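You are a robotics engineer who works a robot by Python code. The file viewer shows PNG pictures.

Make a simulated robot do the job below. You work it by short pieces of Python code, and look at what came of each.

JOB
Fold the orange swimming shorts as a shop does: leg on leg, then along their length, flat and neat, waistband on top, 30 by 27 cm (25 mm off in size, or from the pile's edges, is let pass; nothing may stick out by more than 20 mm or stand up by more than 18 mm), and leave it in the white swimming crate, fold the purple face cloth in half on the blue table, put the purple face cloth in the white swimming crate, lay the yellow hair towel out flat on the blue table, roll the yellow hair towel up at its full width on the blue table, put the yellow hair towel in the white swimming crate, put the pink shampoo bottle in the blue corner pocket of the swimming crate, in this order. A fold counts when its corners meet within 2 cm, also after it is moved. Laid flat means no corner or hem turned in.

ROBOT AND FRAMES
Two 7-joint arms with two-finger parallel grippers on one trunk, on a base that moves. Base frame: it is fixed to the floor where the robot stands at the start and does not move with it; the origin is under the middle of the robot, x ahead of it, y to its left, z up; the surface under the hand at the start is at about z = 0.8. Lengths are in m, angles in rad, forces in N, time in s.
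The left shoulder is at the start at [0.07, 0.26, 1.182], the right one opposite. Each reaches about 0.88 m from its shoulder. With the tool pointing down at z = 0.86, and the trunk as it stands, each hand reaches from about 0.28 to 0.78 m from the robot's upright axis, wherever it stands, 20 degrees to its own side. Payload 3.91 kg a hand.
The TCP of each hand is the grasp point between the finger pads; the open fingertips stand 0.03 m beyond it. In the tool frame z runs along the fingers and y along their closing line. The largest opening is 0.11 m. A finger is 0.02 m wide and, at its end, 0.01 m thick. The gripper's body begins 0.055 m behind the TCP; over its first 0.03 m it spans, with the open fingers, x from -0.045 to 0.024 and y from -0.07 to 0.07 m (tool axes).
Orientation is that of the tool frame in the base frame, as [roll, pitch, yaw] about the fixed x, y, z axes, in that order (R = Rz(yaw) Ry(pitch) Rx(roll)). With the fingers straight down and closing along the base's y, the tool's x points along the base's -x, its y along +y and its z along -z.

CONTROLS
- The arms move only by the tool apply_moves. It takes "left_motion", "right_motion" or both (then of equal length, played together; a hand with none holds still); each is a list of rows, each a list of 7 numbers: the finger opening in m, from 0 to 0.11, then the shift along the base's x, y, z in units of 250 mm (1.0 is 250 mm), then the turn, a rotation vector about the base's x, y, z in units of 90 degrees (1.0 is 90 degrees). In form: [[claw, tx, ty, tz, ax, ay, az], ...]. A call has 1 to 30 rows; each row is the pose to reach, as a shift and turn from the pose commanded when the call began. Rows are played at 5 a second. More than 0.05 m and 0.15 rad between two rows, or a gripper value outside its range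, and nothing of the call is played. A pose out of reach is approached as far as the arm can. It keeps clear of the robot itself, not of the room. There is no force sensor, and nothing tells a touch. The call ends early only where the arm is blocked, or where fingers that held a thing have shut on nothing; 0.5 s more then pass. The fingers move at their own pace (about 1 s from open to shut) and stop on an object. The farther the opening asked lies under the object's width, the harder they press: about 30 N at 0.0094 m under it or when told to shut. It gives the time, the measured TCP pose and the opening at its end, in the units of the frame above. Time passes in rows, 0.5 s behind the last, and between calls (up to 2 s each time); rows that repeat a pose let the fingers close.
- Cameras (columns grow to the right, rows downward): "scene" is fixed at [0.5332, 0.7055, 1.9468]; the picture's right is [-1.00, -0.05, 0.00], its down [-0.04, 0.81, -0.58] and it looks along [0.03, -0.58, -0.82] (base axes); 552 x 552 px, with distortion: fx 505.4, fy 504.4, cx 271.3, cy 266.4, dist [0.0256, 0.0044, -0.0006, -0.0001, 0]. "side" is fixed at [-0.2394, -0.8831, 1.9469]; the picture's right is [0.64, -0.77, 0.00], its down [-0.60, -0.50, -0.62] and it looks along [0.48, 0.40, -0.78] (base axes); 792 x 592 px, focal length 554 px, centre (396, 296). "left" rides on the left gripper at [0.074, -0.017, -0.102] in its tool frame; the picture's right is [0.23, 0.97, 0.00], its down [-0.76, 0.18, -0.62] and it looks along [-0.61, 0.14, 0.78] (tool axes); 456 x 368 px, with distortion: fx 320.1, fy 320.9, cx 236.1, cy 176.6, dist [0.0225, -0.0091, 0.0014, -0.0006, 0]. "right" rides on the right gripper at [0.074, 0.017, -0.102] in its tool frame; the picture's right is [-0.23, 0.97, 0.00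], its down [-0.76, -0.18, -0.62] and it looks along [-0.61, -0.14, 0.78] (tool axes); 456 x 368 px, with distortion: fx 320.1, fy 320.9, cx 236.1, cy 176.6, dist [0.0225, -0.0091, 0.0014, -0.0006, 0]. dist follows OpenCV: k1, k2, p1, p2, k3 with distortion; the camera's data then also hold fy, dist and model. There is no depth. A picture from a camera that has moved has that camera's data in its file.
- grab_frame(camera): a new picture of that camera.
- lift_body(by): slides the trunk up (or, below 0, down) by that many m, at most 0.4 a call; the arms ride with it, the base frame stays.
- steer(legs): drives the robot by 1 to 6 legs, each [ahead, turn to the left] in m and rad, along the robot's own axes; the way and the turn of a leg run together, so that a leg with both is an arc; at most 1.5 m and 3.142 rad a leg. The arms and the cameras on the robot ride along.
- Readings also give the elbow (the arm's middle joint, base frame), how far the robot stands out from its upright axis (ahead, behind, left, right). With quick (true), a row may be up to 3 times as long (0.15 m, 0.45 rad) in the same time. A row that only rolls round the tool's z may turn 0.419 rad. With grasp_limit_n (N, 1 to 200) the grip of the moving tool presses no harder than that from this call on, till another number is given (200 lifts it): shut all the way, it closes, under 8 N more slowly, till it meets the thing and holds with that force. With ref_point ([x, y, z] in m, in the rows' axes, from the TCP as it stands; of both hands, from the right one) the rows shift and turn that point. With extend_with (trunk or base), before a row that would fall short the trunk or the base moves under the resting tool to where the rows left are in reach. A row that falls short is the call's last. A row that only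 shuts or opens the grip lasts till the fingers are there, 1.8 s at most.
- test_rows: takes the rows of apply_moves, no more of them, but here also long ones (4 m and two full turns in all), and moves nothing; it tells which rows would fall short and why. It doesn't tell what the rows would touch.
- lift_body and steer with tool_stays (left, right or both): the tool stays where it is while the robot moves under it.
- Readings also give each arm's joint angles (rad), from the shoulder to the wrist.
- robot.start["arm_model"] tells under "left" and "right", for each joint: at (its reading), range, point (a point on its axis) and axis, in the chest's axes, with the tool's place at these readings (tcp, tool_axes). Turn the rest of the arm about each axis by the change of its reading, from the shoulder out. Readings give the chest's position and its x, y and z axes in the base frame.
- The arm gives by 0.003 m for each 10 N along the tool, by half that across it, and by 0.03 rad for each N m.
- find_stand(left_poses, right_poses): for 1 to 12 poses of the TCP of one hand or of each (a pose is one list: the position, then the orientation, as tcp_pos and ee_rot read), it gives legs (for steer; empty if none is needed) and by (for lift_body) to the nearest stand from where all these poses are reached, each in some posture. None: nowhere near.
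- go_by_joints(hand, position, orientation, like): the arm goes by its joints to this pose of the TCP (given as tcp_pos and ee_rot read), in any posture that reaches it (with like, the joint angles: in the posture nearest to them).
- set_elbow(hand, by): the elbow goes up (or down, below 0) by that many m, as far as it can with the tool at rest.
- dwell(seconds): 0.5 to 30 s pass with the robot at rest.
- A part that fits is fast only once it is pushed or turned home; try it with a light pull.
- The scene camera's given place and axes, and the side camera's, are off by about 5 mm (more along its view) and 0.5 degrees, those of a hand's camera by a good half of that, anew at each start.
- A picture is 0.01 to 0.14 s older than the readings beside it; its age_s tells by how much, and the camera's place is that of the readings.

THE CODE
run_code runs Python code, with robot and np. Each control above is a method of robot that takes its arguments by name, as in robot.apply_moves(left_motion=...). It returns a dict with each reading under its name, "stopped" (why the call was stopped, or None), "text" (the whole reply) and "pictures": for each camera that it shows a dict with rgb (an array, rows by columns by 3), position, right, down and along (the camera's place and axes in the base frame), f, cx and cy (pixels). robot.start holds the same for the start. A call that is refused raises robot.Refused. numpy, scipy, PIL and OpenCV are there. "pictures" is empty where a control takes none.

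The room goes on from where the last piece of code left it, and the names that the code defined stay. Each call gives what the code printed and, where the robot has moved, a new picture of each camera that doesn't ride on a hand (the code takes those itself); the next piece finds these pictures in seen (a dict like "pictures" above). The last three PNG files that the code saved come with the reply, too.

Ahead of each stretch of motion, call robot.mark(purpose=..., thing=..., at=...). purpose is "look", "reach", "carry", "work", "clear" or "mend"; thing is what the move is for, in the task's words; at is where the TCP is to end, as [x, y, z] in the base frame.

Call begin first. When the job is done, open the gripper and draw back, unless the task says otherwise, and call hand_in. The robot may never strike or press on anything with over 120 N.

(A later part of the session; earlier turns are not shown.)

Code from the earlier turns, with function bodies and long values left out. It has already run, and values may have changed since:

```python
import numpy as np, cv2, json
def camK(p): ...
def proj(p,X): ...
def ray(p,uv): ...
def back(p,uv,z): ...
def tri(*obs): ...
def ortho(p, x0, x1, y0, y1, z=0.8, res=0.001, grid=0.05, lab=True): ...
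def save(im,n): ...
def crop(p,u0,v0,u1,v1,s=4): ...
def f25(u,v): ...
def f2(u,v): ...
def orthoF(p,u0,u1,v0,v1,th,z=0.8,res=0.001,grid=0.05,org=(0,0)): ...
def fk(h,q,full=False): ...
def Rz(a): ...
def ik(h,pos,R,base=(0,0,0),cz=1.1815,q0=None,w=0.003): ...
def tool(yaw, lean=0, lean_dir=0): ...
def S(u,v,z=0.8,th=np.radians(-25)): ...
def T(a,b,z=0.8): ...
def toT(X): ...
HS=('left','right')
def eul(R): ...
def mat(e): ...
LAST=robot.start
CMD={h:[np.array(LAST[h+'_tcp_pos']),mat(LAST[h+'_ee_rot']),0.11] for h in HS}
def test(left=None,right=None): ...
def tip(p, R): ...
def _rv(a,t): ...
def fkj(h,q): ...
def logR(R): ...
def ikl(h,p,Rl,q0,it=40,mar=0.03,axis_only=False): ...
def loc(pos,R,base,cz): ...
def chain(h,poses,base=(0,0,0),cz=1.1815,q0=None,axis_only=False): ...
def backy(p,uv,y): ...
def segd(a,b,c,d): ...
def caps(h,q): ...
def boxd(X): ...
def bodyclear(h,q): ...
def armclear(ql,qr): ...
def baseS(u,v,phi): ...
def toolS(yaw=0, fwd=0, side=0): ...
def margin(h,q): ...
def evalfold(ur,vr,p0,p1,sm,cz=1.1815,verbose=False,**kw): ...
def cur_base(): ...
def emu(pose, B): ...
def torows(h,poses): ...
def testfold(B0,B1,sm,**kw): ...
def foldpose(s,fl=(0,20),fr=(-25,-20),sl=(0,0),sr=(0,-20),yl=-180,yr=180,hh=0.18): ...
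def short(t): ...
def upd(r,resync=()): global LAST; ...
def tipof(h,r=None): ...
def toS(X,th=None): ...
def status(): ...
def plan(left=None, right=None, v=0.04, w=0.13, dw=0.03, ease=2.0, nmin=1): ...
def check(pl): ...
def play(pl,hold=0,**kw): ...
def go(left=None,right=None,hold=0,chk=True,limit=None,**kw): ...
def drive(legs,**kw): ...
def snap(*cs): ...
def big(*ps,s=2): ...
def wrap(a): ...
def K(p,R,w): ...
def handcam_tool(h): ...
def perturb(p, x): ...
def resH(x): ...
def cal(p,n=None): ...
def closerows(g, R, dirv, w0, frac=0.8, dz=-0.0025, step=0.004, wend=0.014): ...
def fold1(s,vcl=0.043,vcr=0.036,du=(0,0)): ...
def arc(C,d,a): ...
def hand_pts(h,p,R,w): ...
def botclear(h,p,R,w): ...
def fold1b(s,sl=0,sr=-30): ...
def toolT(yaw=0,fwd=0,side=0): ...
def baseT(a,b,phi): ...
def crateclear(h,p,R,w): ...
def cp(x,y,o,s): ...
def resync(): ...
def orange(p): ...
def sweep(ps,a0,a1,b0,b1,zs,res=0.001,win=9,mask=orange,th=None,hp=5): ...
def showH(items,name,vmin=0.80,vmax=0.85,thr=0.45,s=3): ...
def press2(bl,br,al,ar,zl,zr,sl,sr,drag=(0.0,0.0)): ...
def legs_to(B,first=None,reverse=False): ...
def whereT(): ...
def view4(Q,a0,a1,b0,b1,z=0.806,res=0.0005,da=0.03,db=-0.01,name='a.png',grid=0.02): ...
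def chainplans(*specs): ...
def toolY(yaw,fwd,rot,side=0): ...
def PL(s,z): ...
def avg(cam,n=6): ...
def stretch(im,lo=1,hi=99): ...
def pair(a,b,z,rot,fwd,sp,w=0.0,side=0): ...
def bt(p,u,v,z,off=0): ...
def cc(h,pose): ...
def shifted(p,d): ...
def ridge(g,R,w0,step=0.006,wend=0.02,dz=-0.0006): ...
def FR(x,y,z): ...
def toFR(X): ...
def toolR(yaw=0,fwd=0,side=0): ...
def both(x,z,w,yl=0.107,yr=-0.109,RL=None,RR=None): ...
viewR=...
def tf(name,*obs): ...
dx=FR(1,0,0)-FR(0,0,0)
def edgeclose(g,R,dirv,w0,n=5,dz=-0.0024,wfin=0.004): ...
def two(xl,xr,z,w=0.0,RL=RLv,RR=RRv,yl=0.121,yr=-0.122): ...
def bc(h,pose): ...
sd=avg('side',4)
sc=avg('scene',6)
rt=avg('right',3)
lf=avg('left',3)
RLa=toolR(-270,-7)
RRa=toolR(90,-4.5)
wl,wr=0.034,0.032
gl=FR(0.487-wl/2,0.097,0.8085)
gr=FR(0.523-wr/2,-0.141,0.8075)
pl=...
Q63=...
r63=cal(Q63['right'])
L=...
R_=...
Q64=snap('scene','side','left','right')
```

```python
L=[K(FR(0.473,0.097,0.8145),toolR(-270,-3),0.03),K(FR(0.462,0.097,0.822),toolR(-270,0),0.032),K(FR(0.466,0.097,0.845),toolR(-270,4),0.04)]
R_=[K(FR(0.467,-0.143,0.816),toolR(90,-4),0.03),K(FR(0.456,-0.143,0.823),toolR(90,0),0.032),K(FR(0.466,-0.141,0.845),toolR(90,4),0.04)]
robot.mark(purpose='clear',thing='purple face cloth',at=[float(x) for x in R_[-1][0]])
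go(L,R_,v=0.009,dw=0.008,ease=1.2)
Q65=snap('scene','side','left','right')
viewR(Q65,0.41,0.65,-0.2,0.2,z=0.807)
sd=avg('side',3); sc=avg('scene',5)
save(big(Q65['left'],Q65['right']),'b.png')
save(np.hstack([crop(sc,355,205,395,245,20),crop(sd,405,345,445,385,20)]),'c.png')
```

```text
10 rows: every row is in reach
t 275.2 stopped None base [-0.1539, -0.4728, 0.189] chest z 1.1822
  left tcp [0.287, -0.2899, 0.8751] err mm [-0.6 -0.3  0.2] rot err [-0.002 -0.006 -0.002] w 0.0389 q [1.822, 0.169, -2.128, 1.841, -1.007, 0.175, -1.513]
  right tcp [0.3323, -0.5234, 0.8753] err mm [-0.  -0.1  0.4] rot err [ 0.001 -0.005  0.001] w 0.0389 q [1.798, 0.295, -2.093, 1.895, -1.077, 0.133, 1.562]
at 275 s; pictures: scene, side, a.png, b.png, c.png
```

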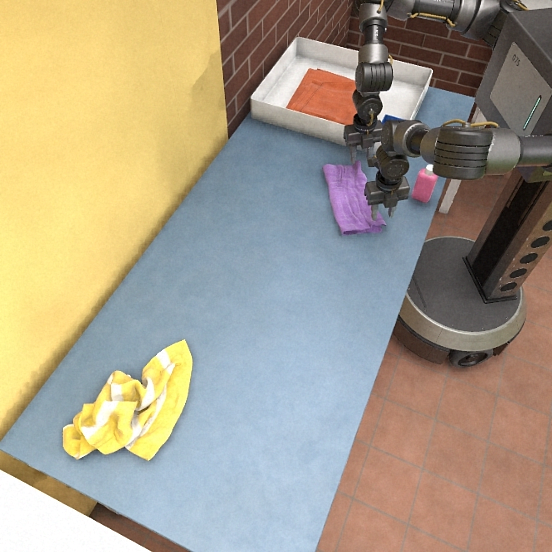

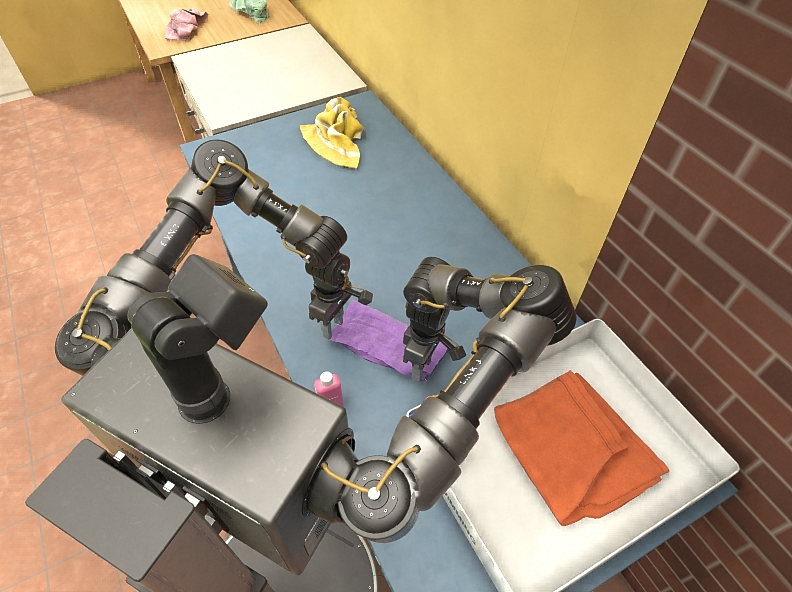

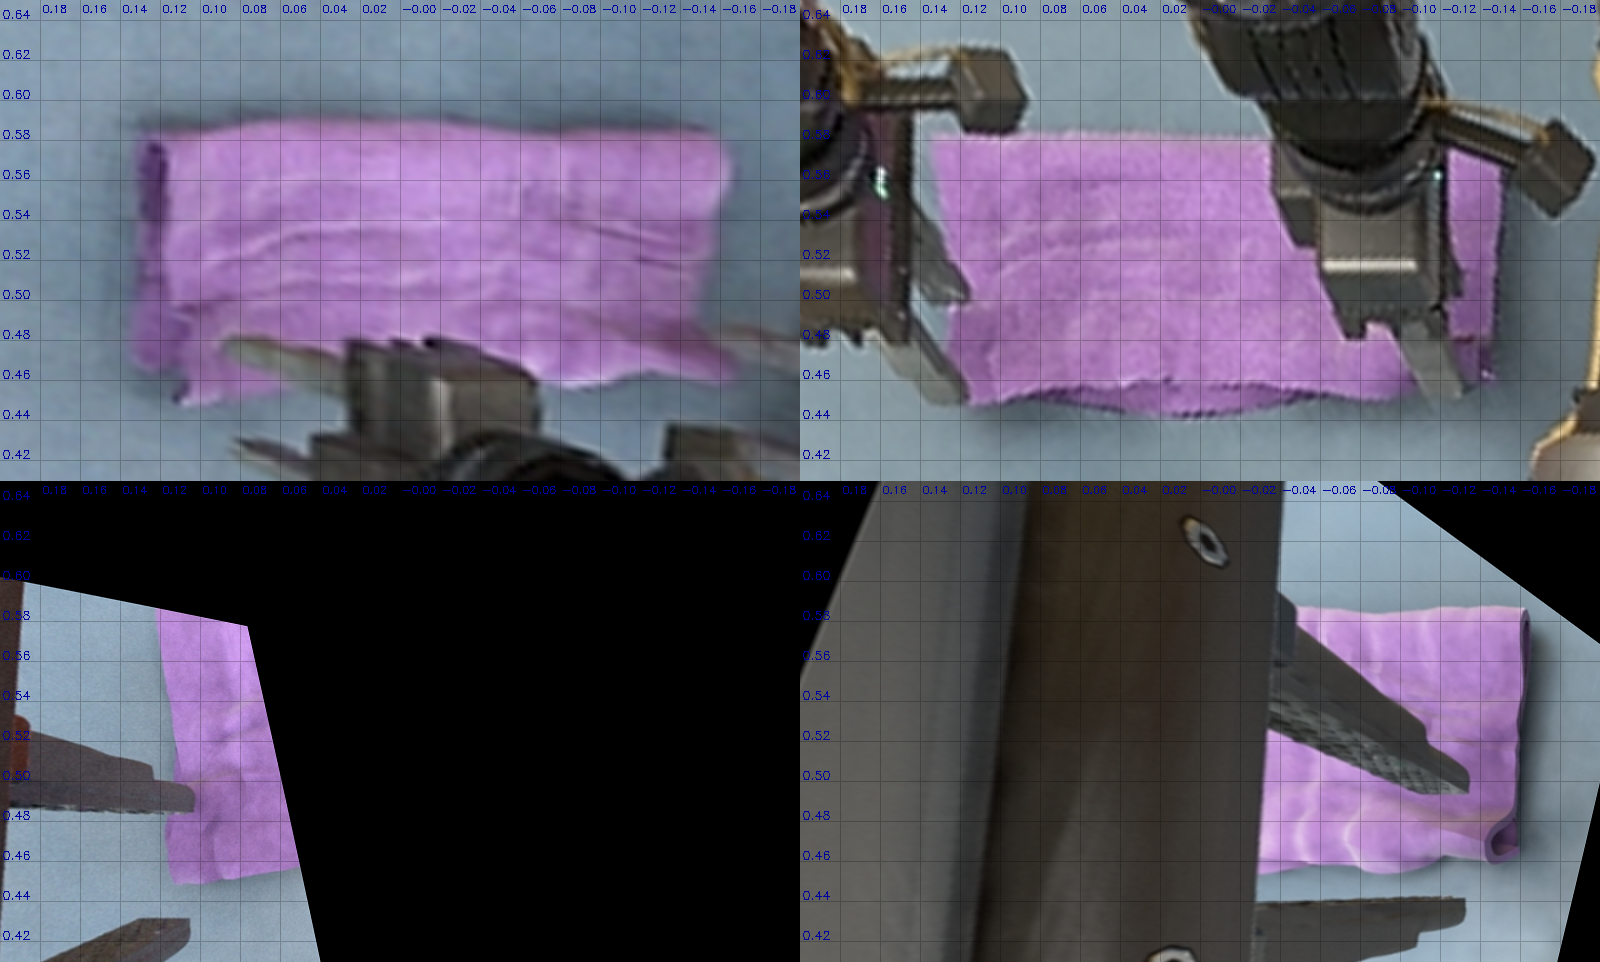

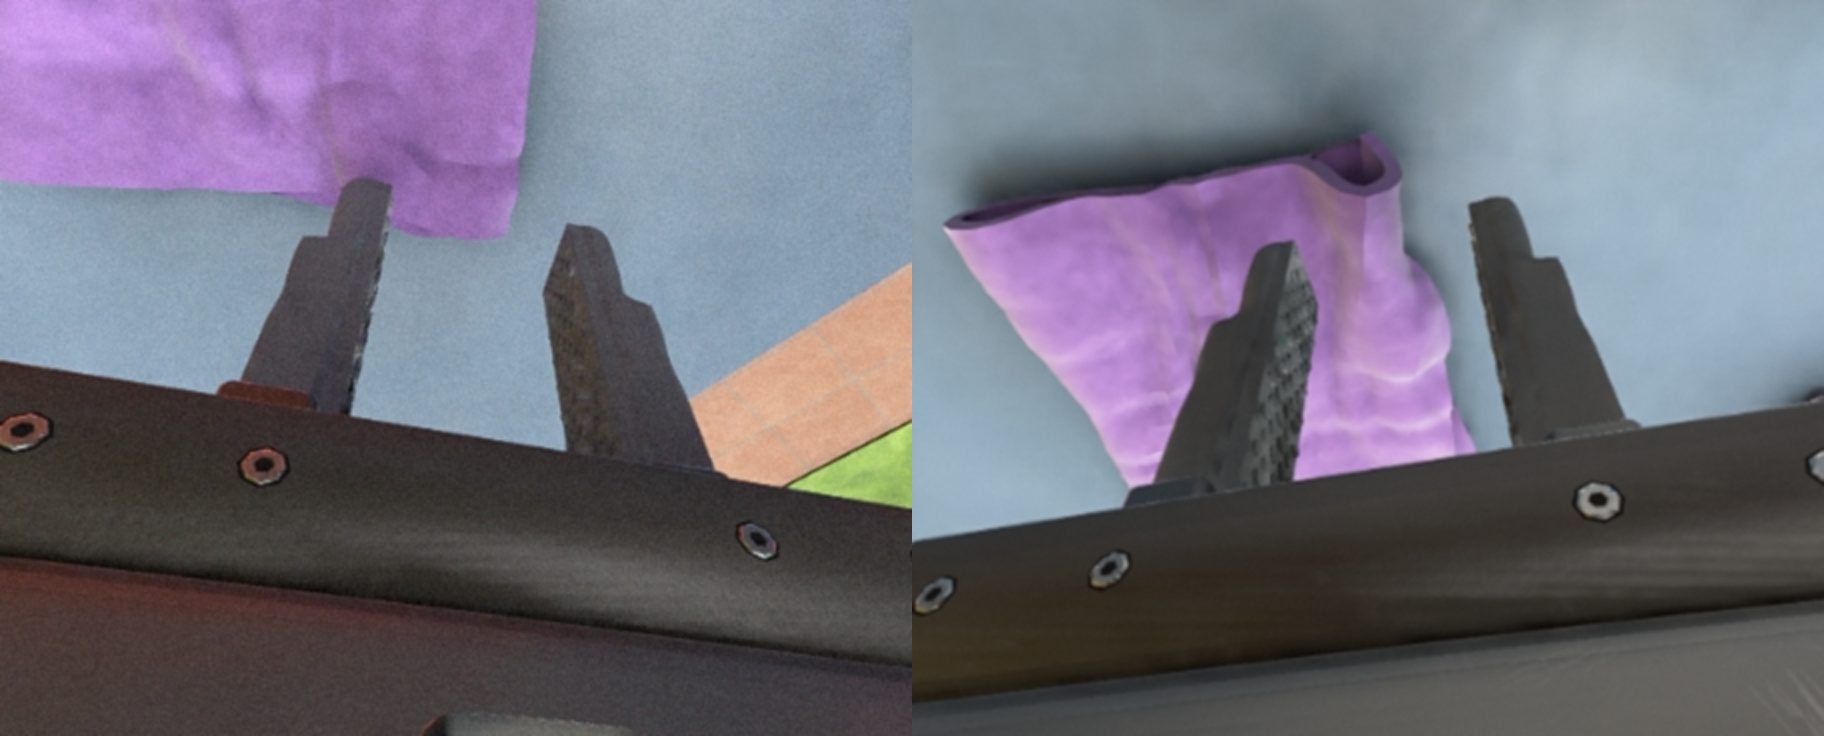

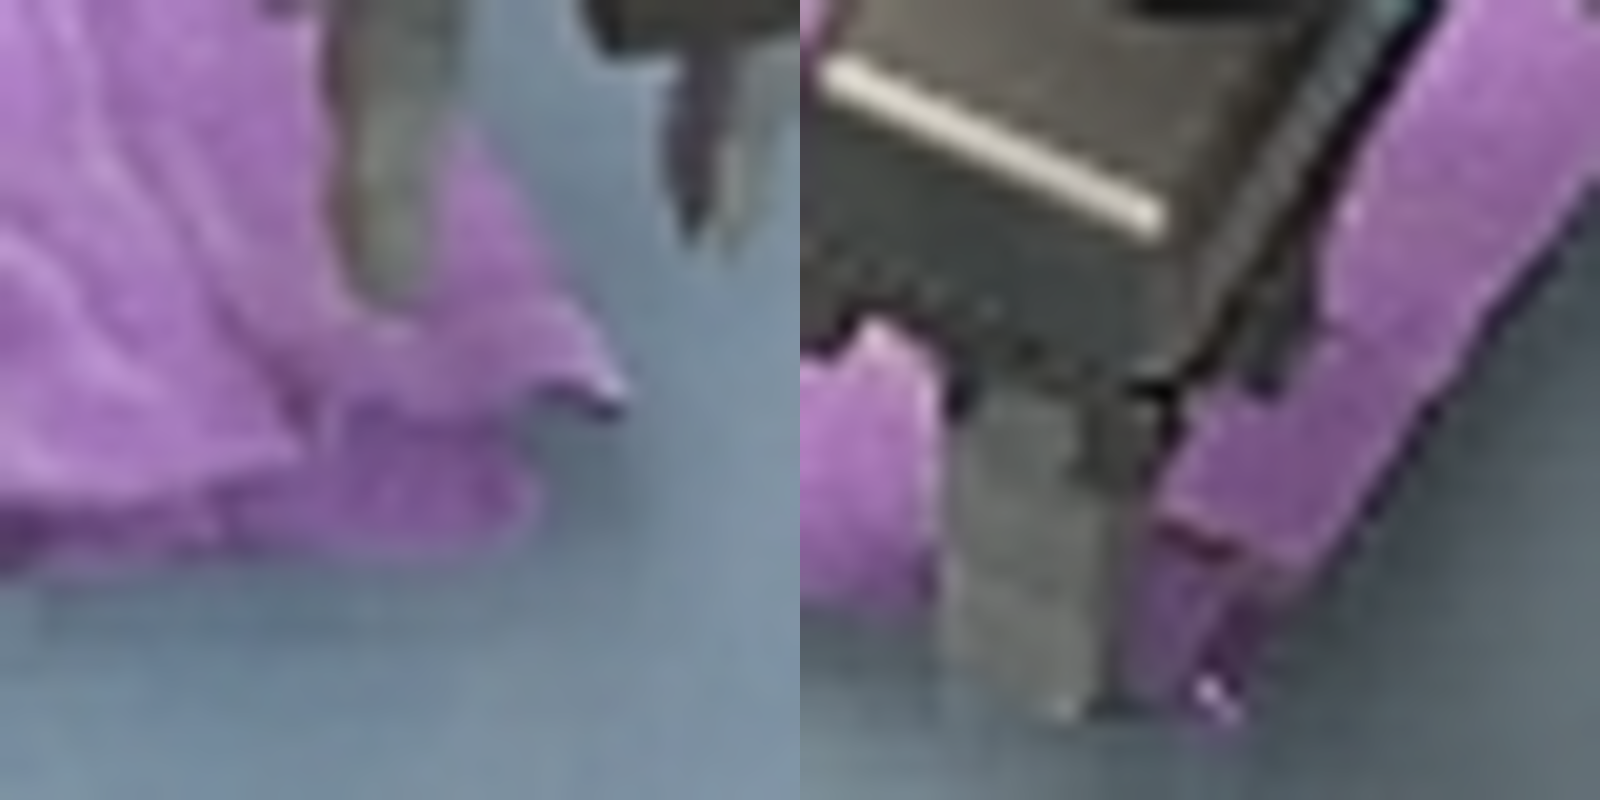

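```python
RLa=toolR(-270,5); RRa=toolR(90,6.5); wl,wr=0.030,0.036
gl=FR(0.470-wl/2,0.100,0.8077); gr=FR(0.489-wr/2,-0.143,0.8088)
pl=chainplans(([K(gl+[0,0,0.022],RLa,wl),K(gl+[0,0,-0.0006],RLa,wl)],[K(gr+[0,0,0.024],RRa,wr),K(gr+[0,0,-0.0004],RRa,wr)],dict(v=0.012,ease=1.5)))
pl['left']+=edgeclose(gl,RLa,dx,wl,n=4,dz=-0.0014,wfin=0.004); pl['right']+=edgeclose(gr,RRa,dx*0.7,wr,n=4,dz=-0.0008,wfin=0.006)
if check(pl):
    robot.mark(purpose='mend',thing='purple face cloth',at=[float(x) for x in pl['right'][-1][0]])
    play(pl)
    Q66=snap('left','right')
    if min(LAST['left_width'],LAST['right_width'])>0.002:
        go([K(FR(0.476,0.100,0.86),toolR(-270,2),0.0)],[K(FR(0.489,-0.143,0.86),toolR(90,2),0.0)],v=0.015,ease=1.2)
    Q67=snap('scene','side','left','right')
    save(np.vstack([big(Q66['left'],Q66['right']),big(Q67['left'],Q67['right'])]),'b.png')
    save(np.hstack([crop(Q67['side'],300,270,480,420,5),crop(Q67['scene'],300,120,420,270,5)]),'c.png')
```

```text
12 rows: every row is in reach
t 278.1 stopped None base [-0.1539, -0.4729, 0.189] chest z 1.1822
  left tcp [0.2892, -0.2858, 0.8379] err mm [-0.3  0.4  0.9] rot err [-0.003  0.001 -0.   ] w 0.0061 q [1.742, 0.159, -2.161, 1.768, -0.986, 0.152, -1.569]
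  right tcp [0.3479, -0.5224, 0.8396] err mm [-1.3 -0.2  1. ] rot err [ 0.    -0.002  0.001] w 0.0061 q [1.717, 0.272, -2.122, 1.749, -1.058, 0.164, 1.452]
5 rows: every row is in reach
t 279.7 stopped None base [-0.1539, -0.4728, 0.189] chest z 1.1813
  left tcp [0.2954, -0.2852, 0.8905] err mm [-0.5 -0.1  0.5] rot err [-0.002 -0.002 -0.   ] w 0.0061 q [1.852, 0.182, -2.108, 1.848, -1.031, 0.173, -1.517]
  right tcp [0.3541, -0.5209, 0.8903] err mm [-0.2  0.4  0.3] rot err [-0.005  0.005 -0.   ] w 0.0048 q [1.833, 0.291, -2.094, 1.843, -1.082, 0.168, 1.52]
at 280 s; pictures: scene, side, b.png, c.png
```

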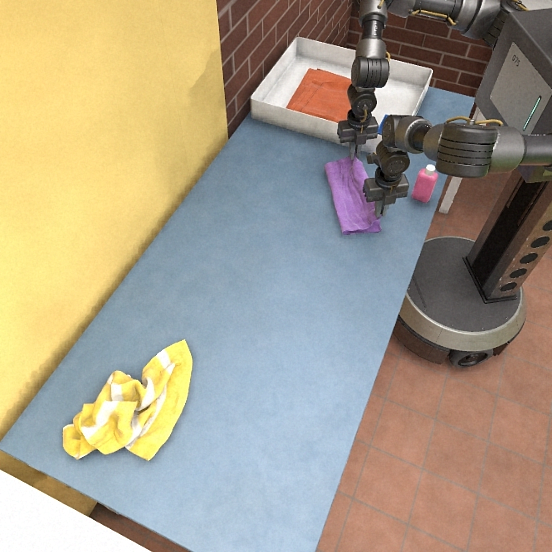

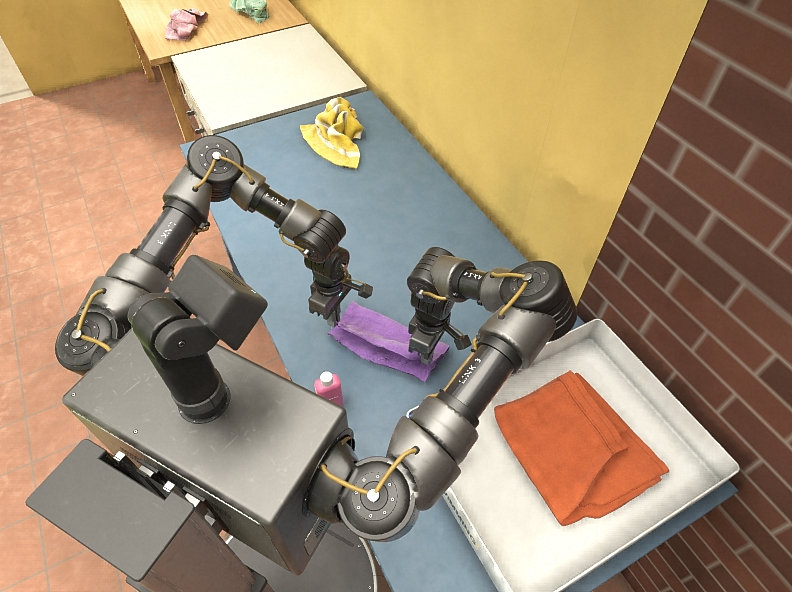

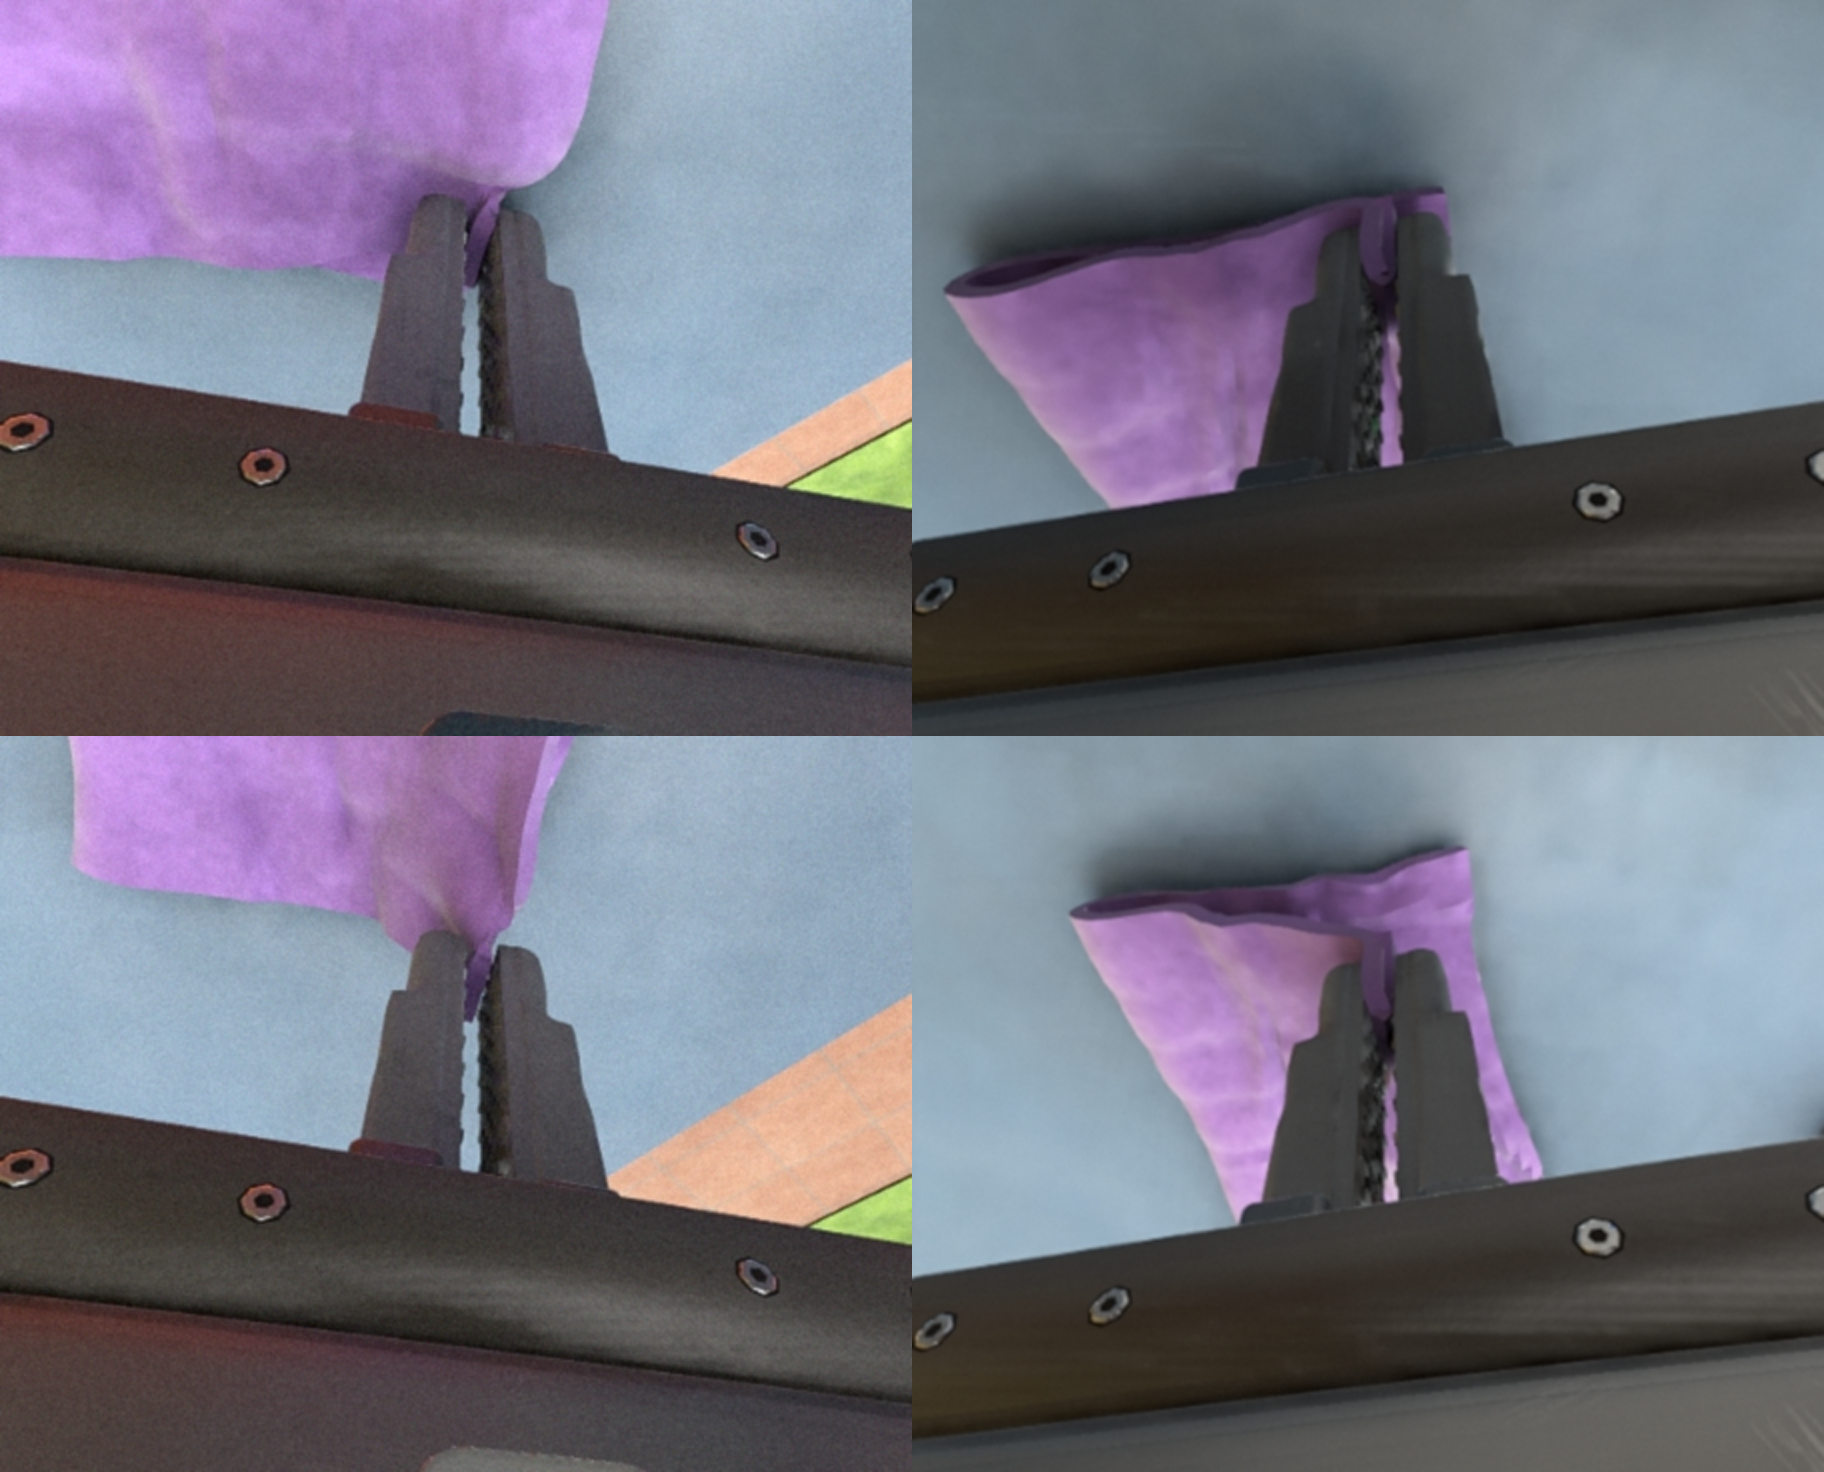

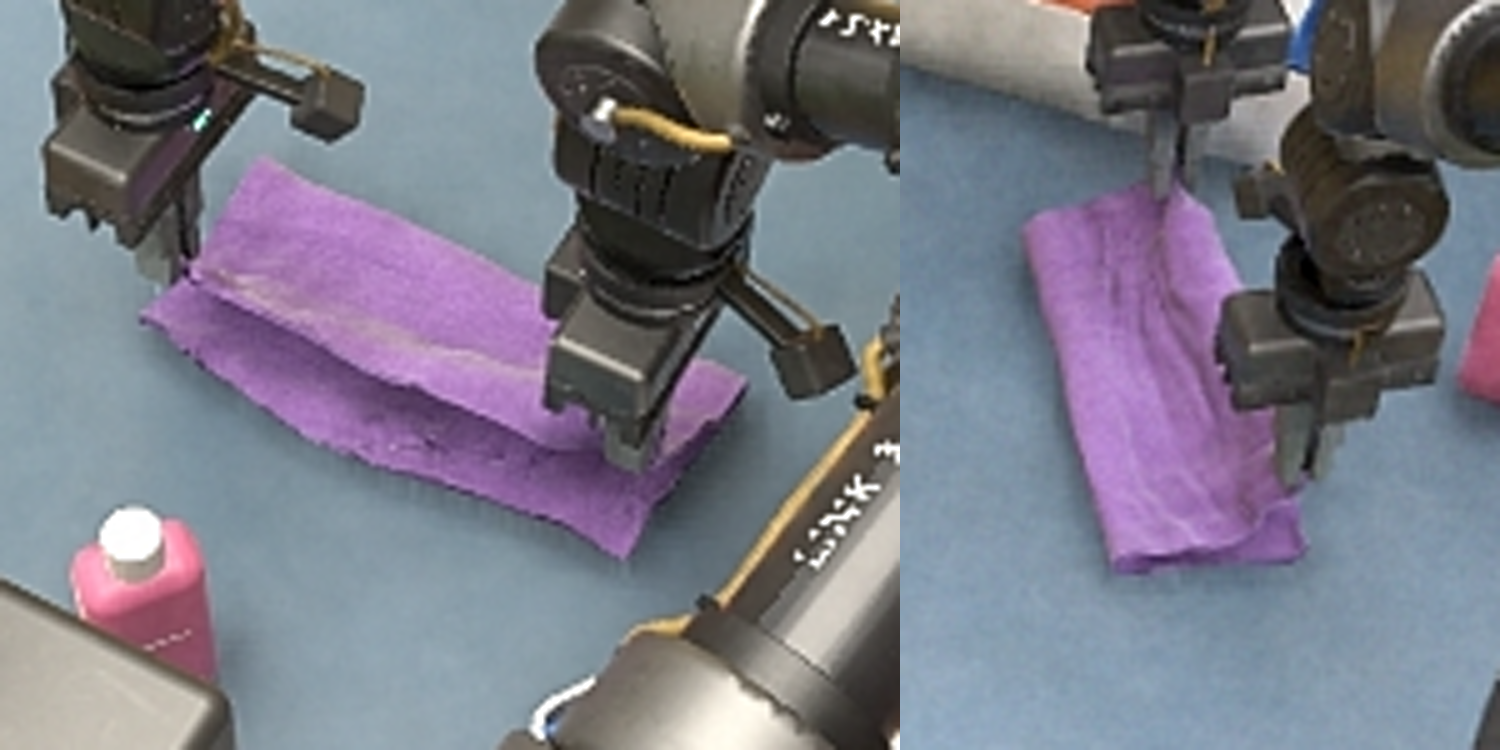

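```python
import inspect
status()
print({h:(toFR(tipof(h)).round(4),CMD[h][2]) for h in HS})
```

```text
t 279.7 stopped None base [-0.1539, -0.4728, 0.189] chest z 1.1813
  left tcp [0.2954, -0.2852, 0.8905] err mm [-0.5 -0.1  0.5] rot err [-0.002 -0.002 -0.   ] w 0.0061 q [1.852, 0.182, -2.108, 1.848, -1.031, 0.173, -1.517]
  right tcp [0.3541, -0.5209, 0.8903] err mm [-0.2  0.4  0.3] rot err [-0.005  0.005 -0.   ] w 0.0048 q [1.833, 0.291, -2.094, 1.843, -1.082, 0.168, 1.52]
{'left': (array([0.475, 0.1  , 0.861]), 0.0), 'right': (array([ 0.489, -0.143,  0.86 ]), 0.0)}
at 280 s; pictures: none, as the robot has not moved
```

```python
Q68={c:avg(c,4) for c in ('scene','side','left','right')}
save(big(Q68['left'],Q68['right']),'a.png')
save(big(Q68['scene'],s=2),'b.png')
save(big(Q68['side'],s=2),'c.png')
```

```text
at 280 s; pictures: a.png, b.png, c.png
```

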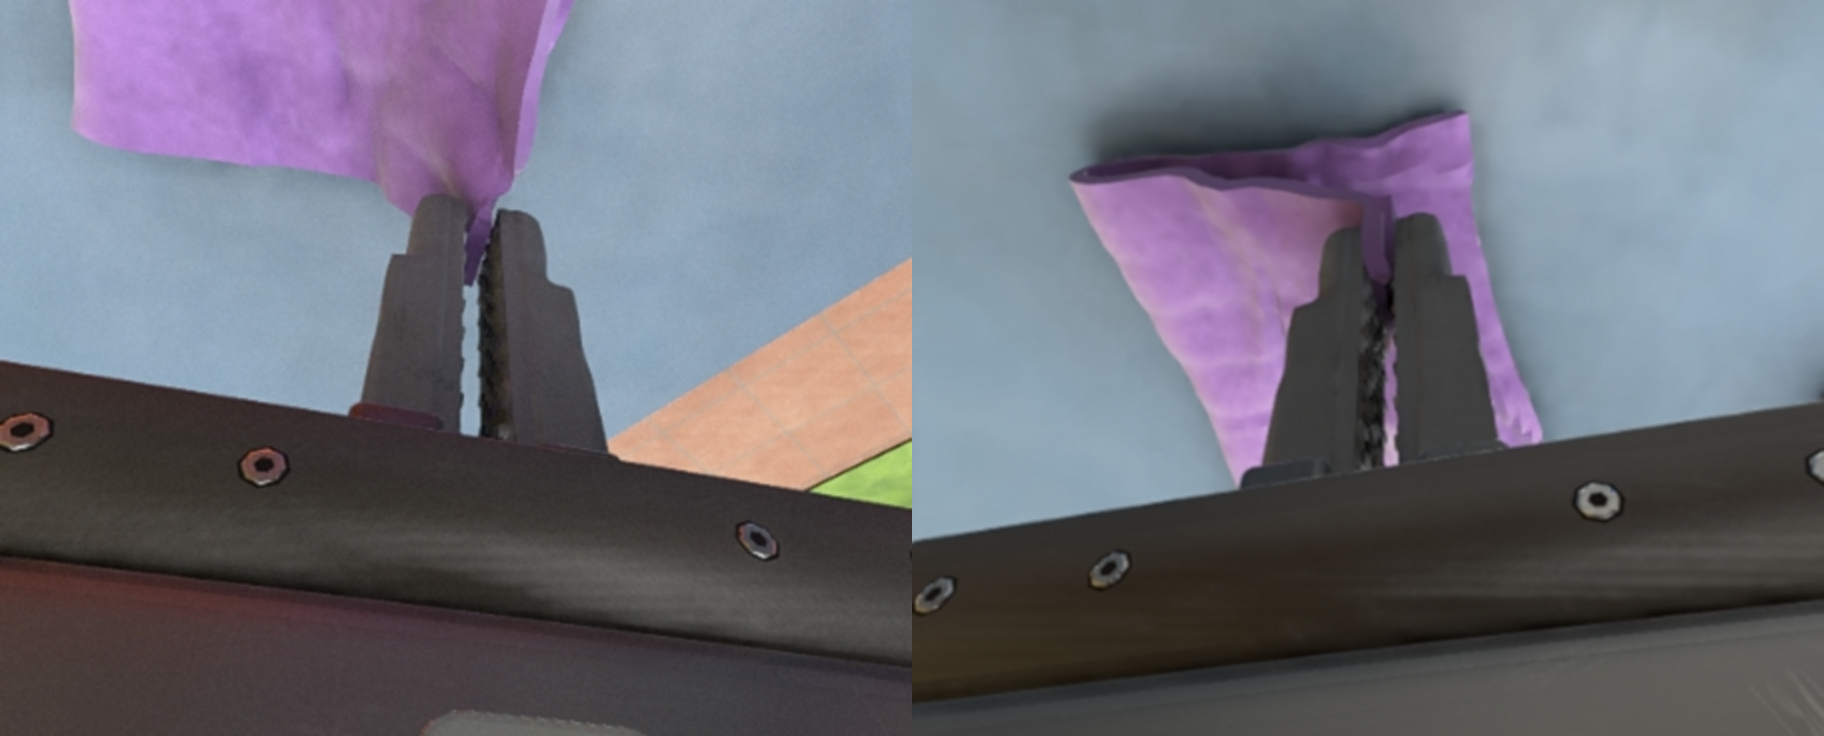

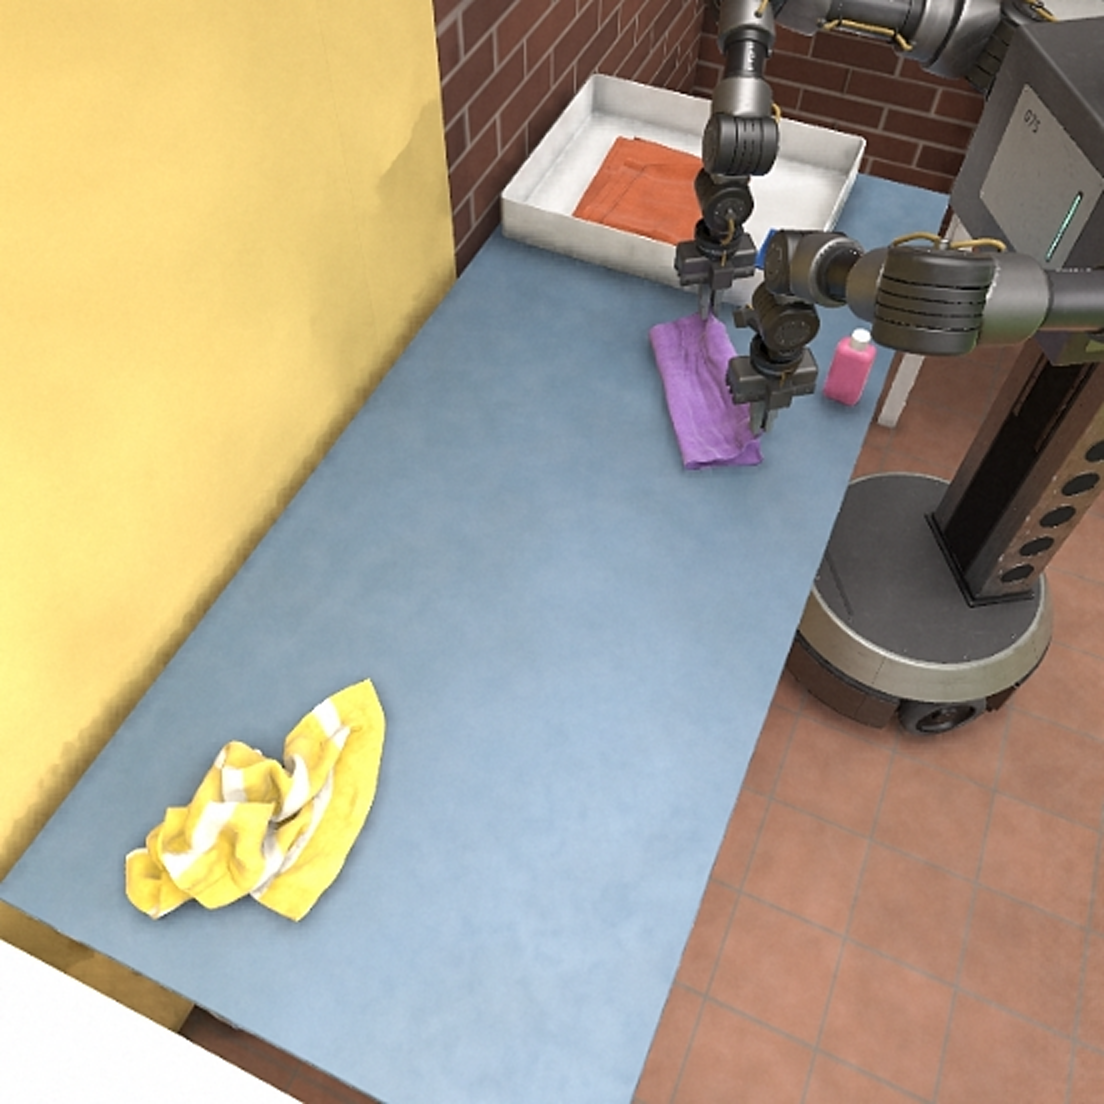

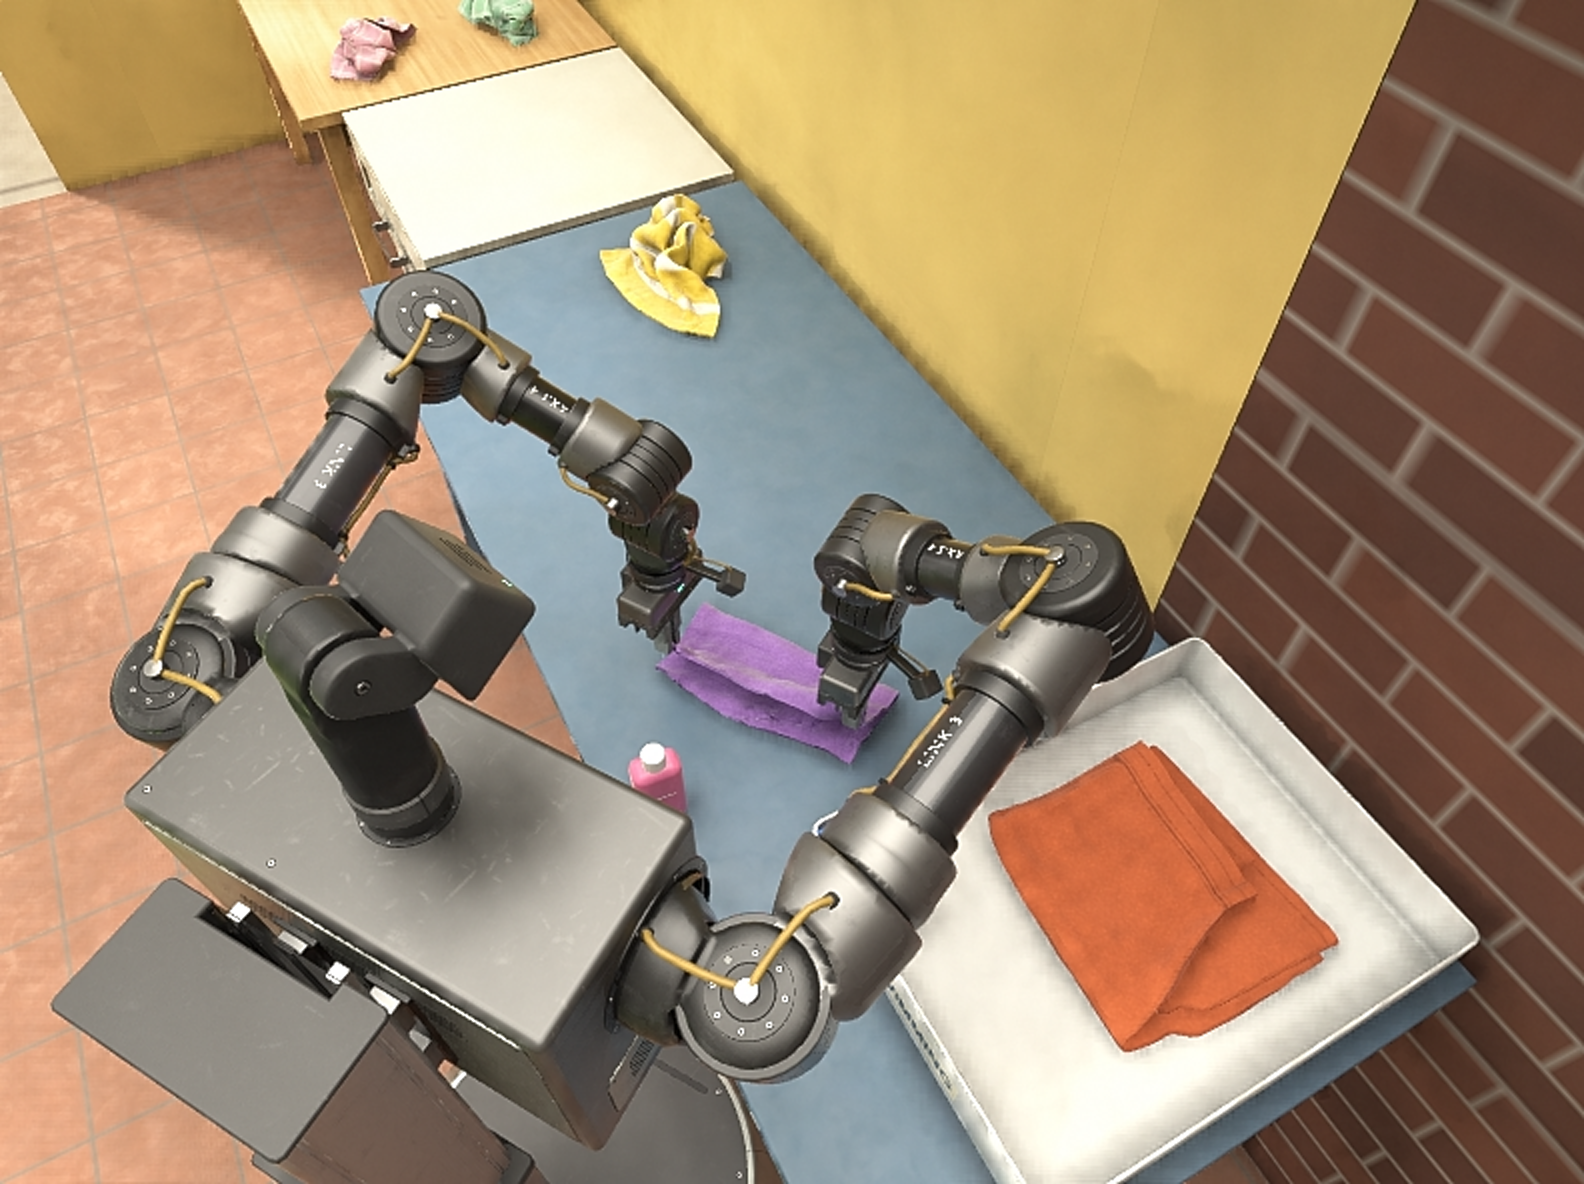

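```python
RL=toolR(-270,2); RR=toolR(90,2)
yl,yr=0.103,-0.142
ks=[(0.52,0.526,0.94,0.935),(0.57,0.572,1.03,1.015),(0.625,0.625,1.082,1.062)]
L=[K(FR(a,yl,c),RL,0) for a,b,c,d in ks]; R=[K(FR(b,yr,d),RR,0) for a,b,c,d in ks]
robot.mark(purpose='mend',thing='purple face cloth',at=list(map(float,L[-1][0])))
go(L,R,v=0.028)
Q69={c:avg(c,3) for c in ('scene','side','left','right')}
save(big(Q69['left'],Q69['right']),'a.png')
save(np.hstack([crop(Q69['scene'],260,60,440,260,4),crop(Q69['side'],300,220,500,420,4)]),'b.png')
```

```text
12 rows: every row is in reach
t 282.8 stopped None base [-0.1539, -0.4729, 0.189] chest z 1.1816
  left tcp [0.4411, -0.254, 1.1126] err mm [-0.5  0.   0.6] rot err [-0.002 -0.002 -0.   ] w 0.0043 q [2.169, -0.086, -2.365, 1.004, -1.211, 0.97, -2.14]
  right tcp [0.4872, -0.4941, 1.0928] err mm [-0.5  0.6  0.8] rot err [-0.003 -0.002 -0.002] w 0.0048 q [2.124, 0.035, -2.258, 1.073, -1.297, 0.819, 0.946]
at 286 s; pictures: scene, side, a.png, b.png
```

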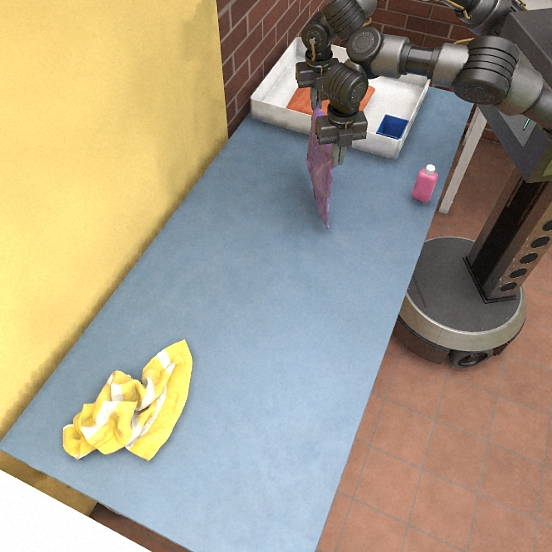

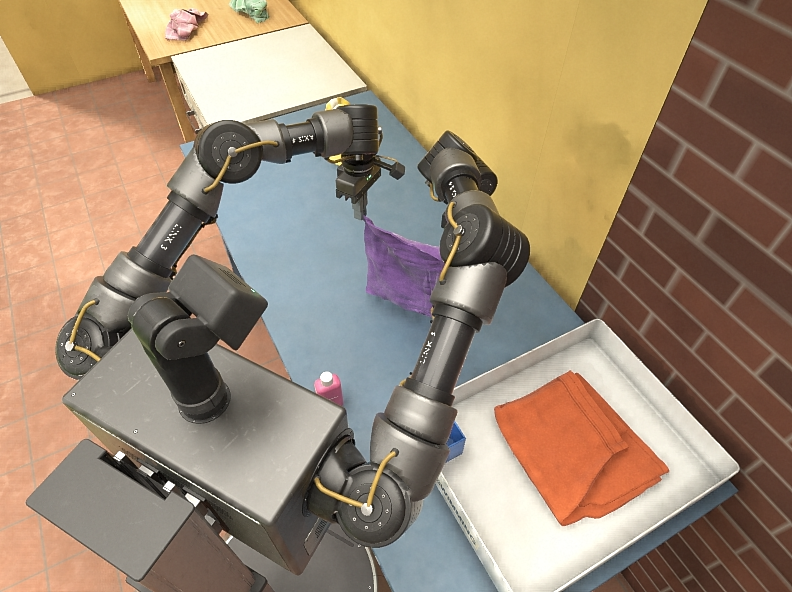

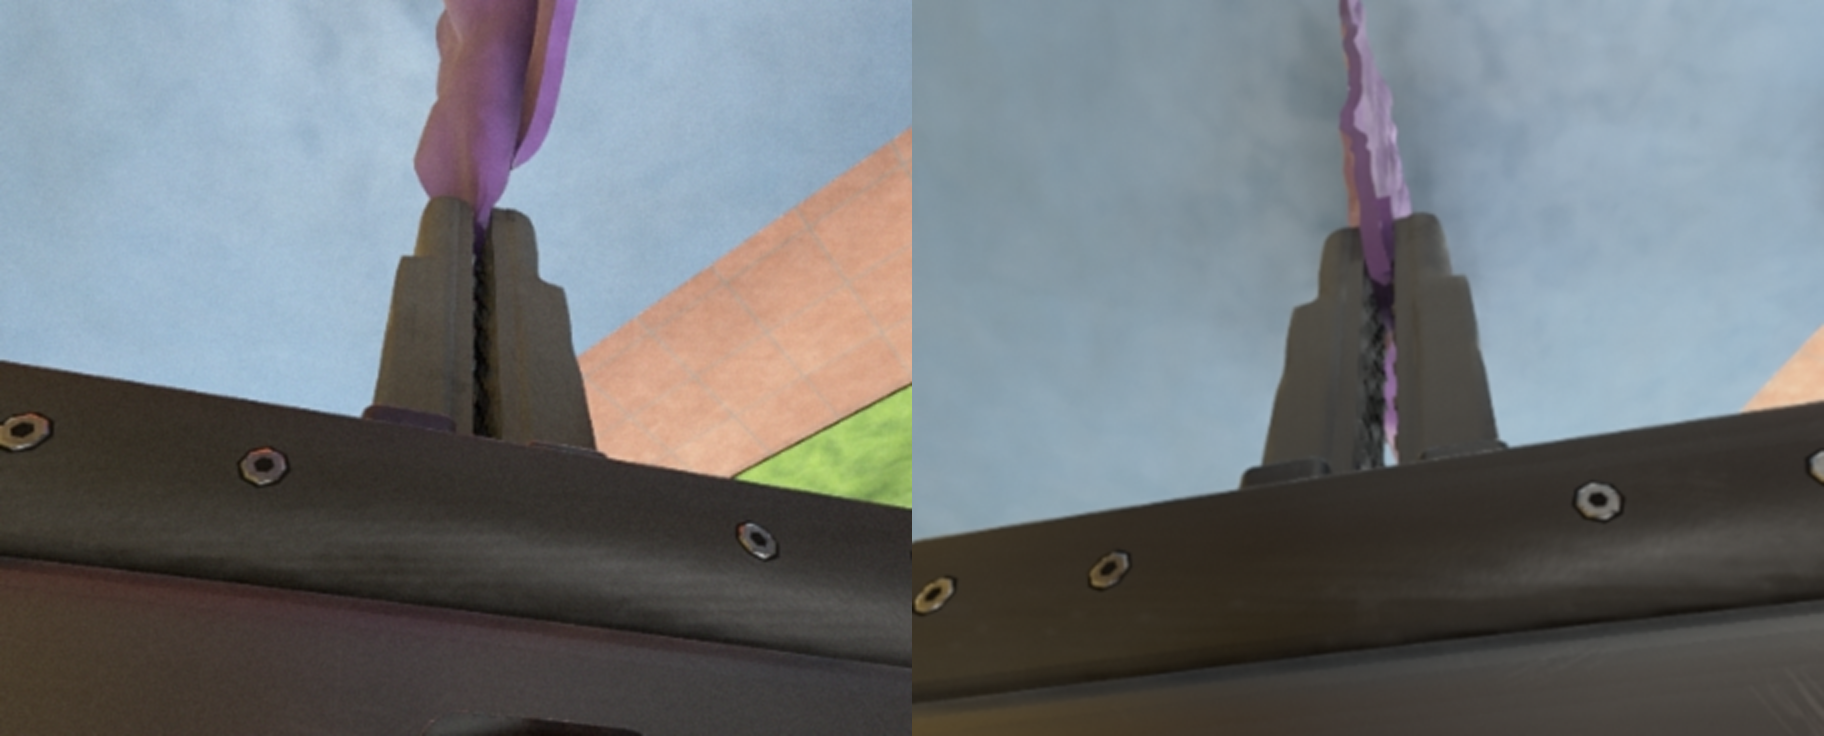

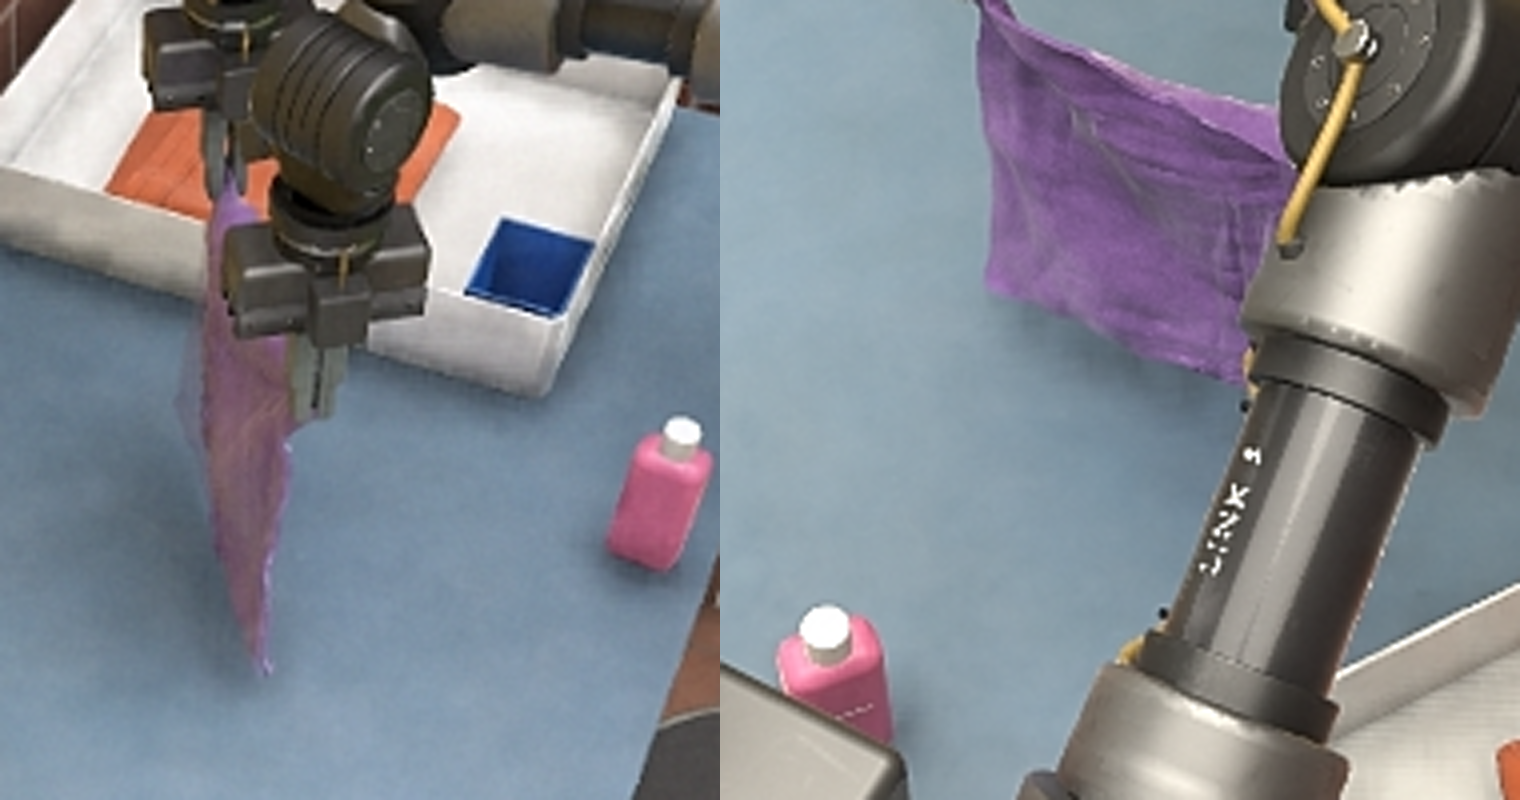

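```python
ks=[(0.615,1.060),(0.585,1.034),(0.53,0.99),(0.465,0.936)]
L=[K(FR(a,0.102,c),RL,0) for a,c in ks]; R=[K(FR(a,-0.141,c-0.024),RR,0) for a,c in ks]
robot.mark(purpose='work',thing='purple face cloth',at=list(map(float,L[-1][0])))
go(L,R,v=0.02)
Q70={c:avg(c,3) for c in ('left','right','scene','side')}
save(big(Q70['left'],Q70['right']),'b.png')
viewR(Q70,0.40,0.68,-0.22,0.18,z=0.804)
```

```text
14 rows: every row is in reach
t 289.2 stopped None base [-0.1539, -0.4728, 0.189] chest z 1.1818
  left tcp [0.2845, -0.2849, 0.9666] err mm [-0.2  0.3  0.6] rot err [-0.002 -0.002 -0.   ] w 0.0025 q [1.988, 0.227, -2.009, 1.934, -1.108, 0.298, -1.468]
  right tcp [0.3301, -0.5236, 0.9425] err mm [-0.2  0.2  0.5] rot err [-0.003 -0.002 -0.   ] w 0.0048 q [1.92, 0.326, -2.002, 1.977, -1.157, 0.216, 1.621]
at 289 s; pictures: scene, side, b.png, a.png
```

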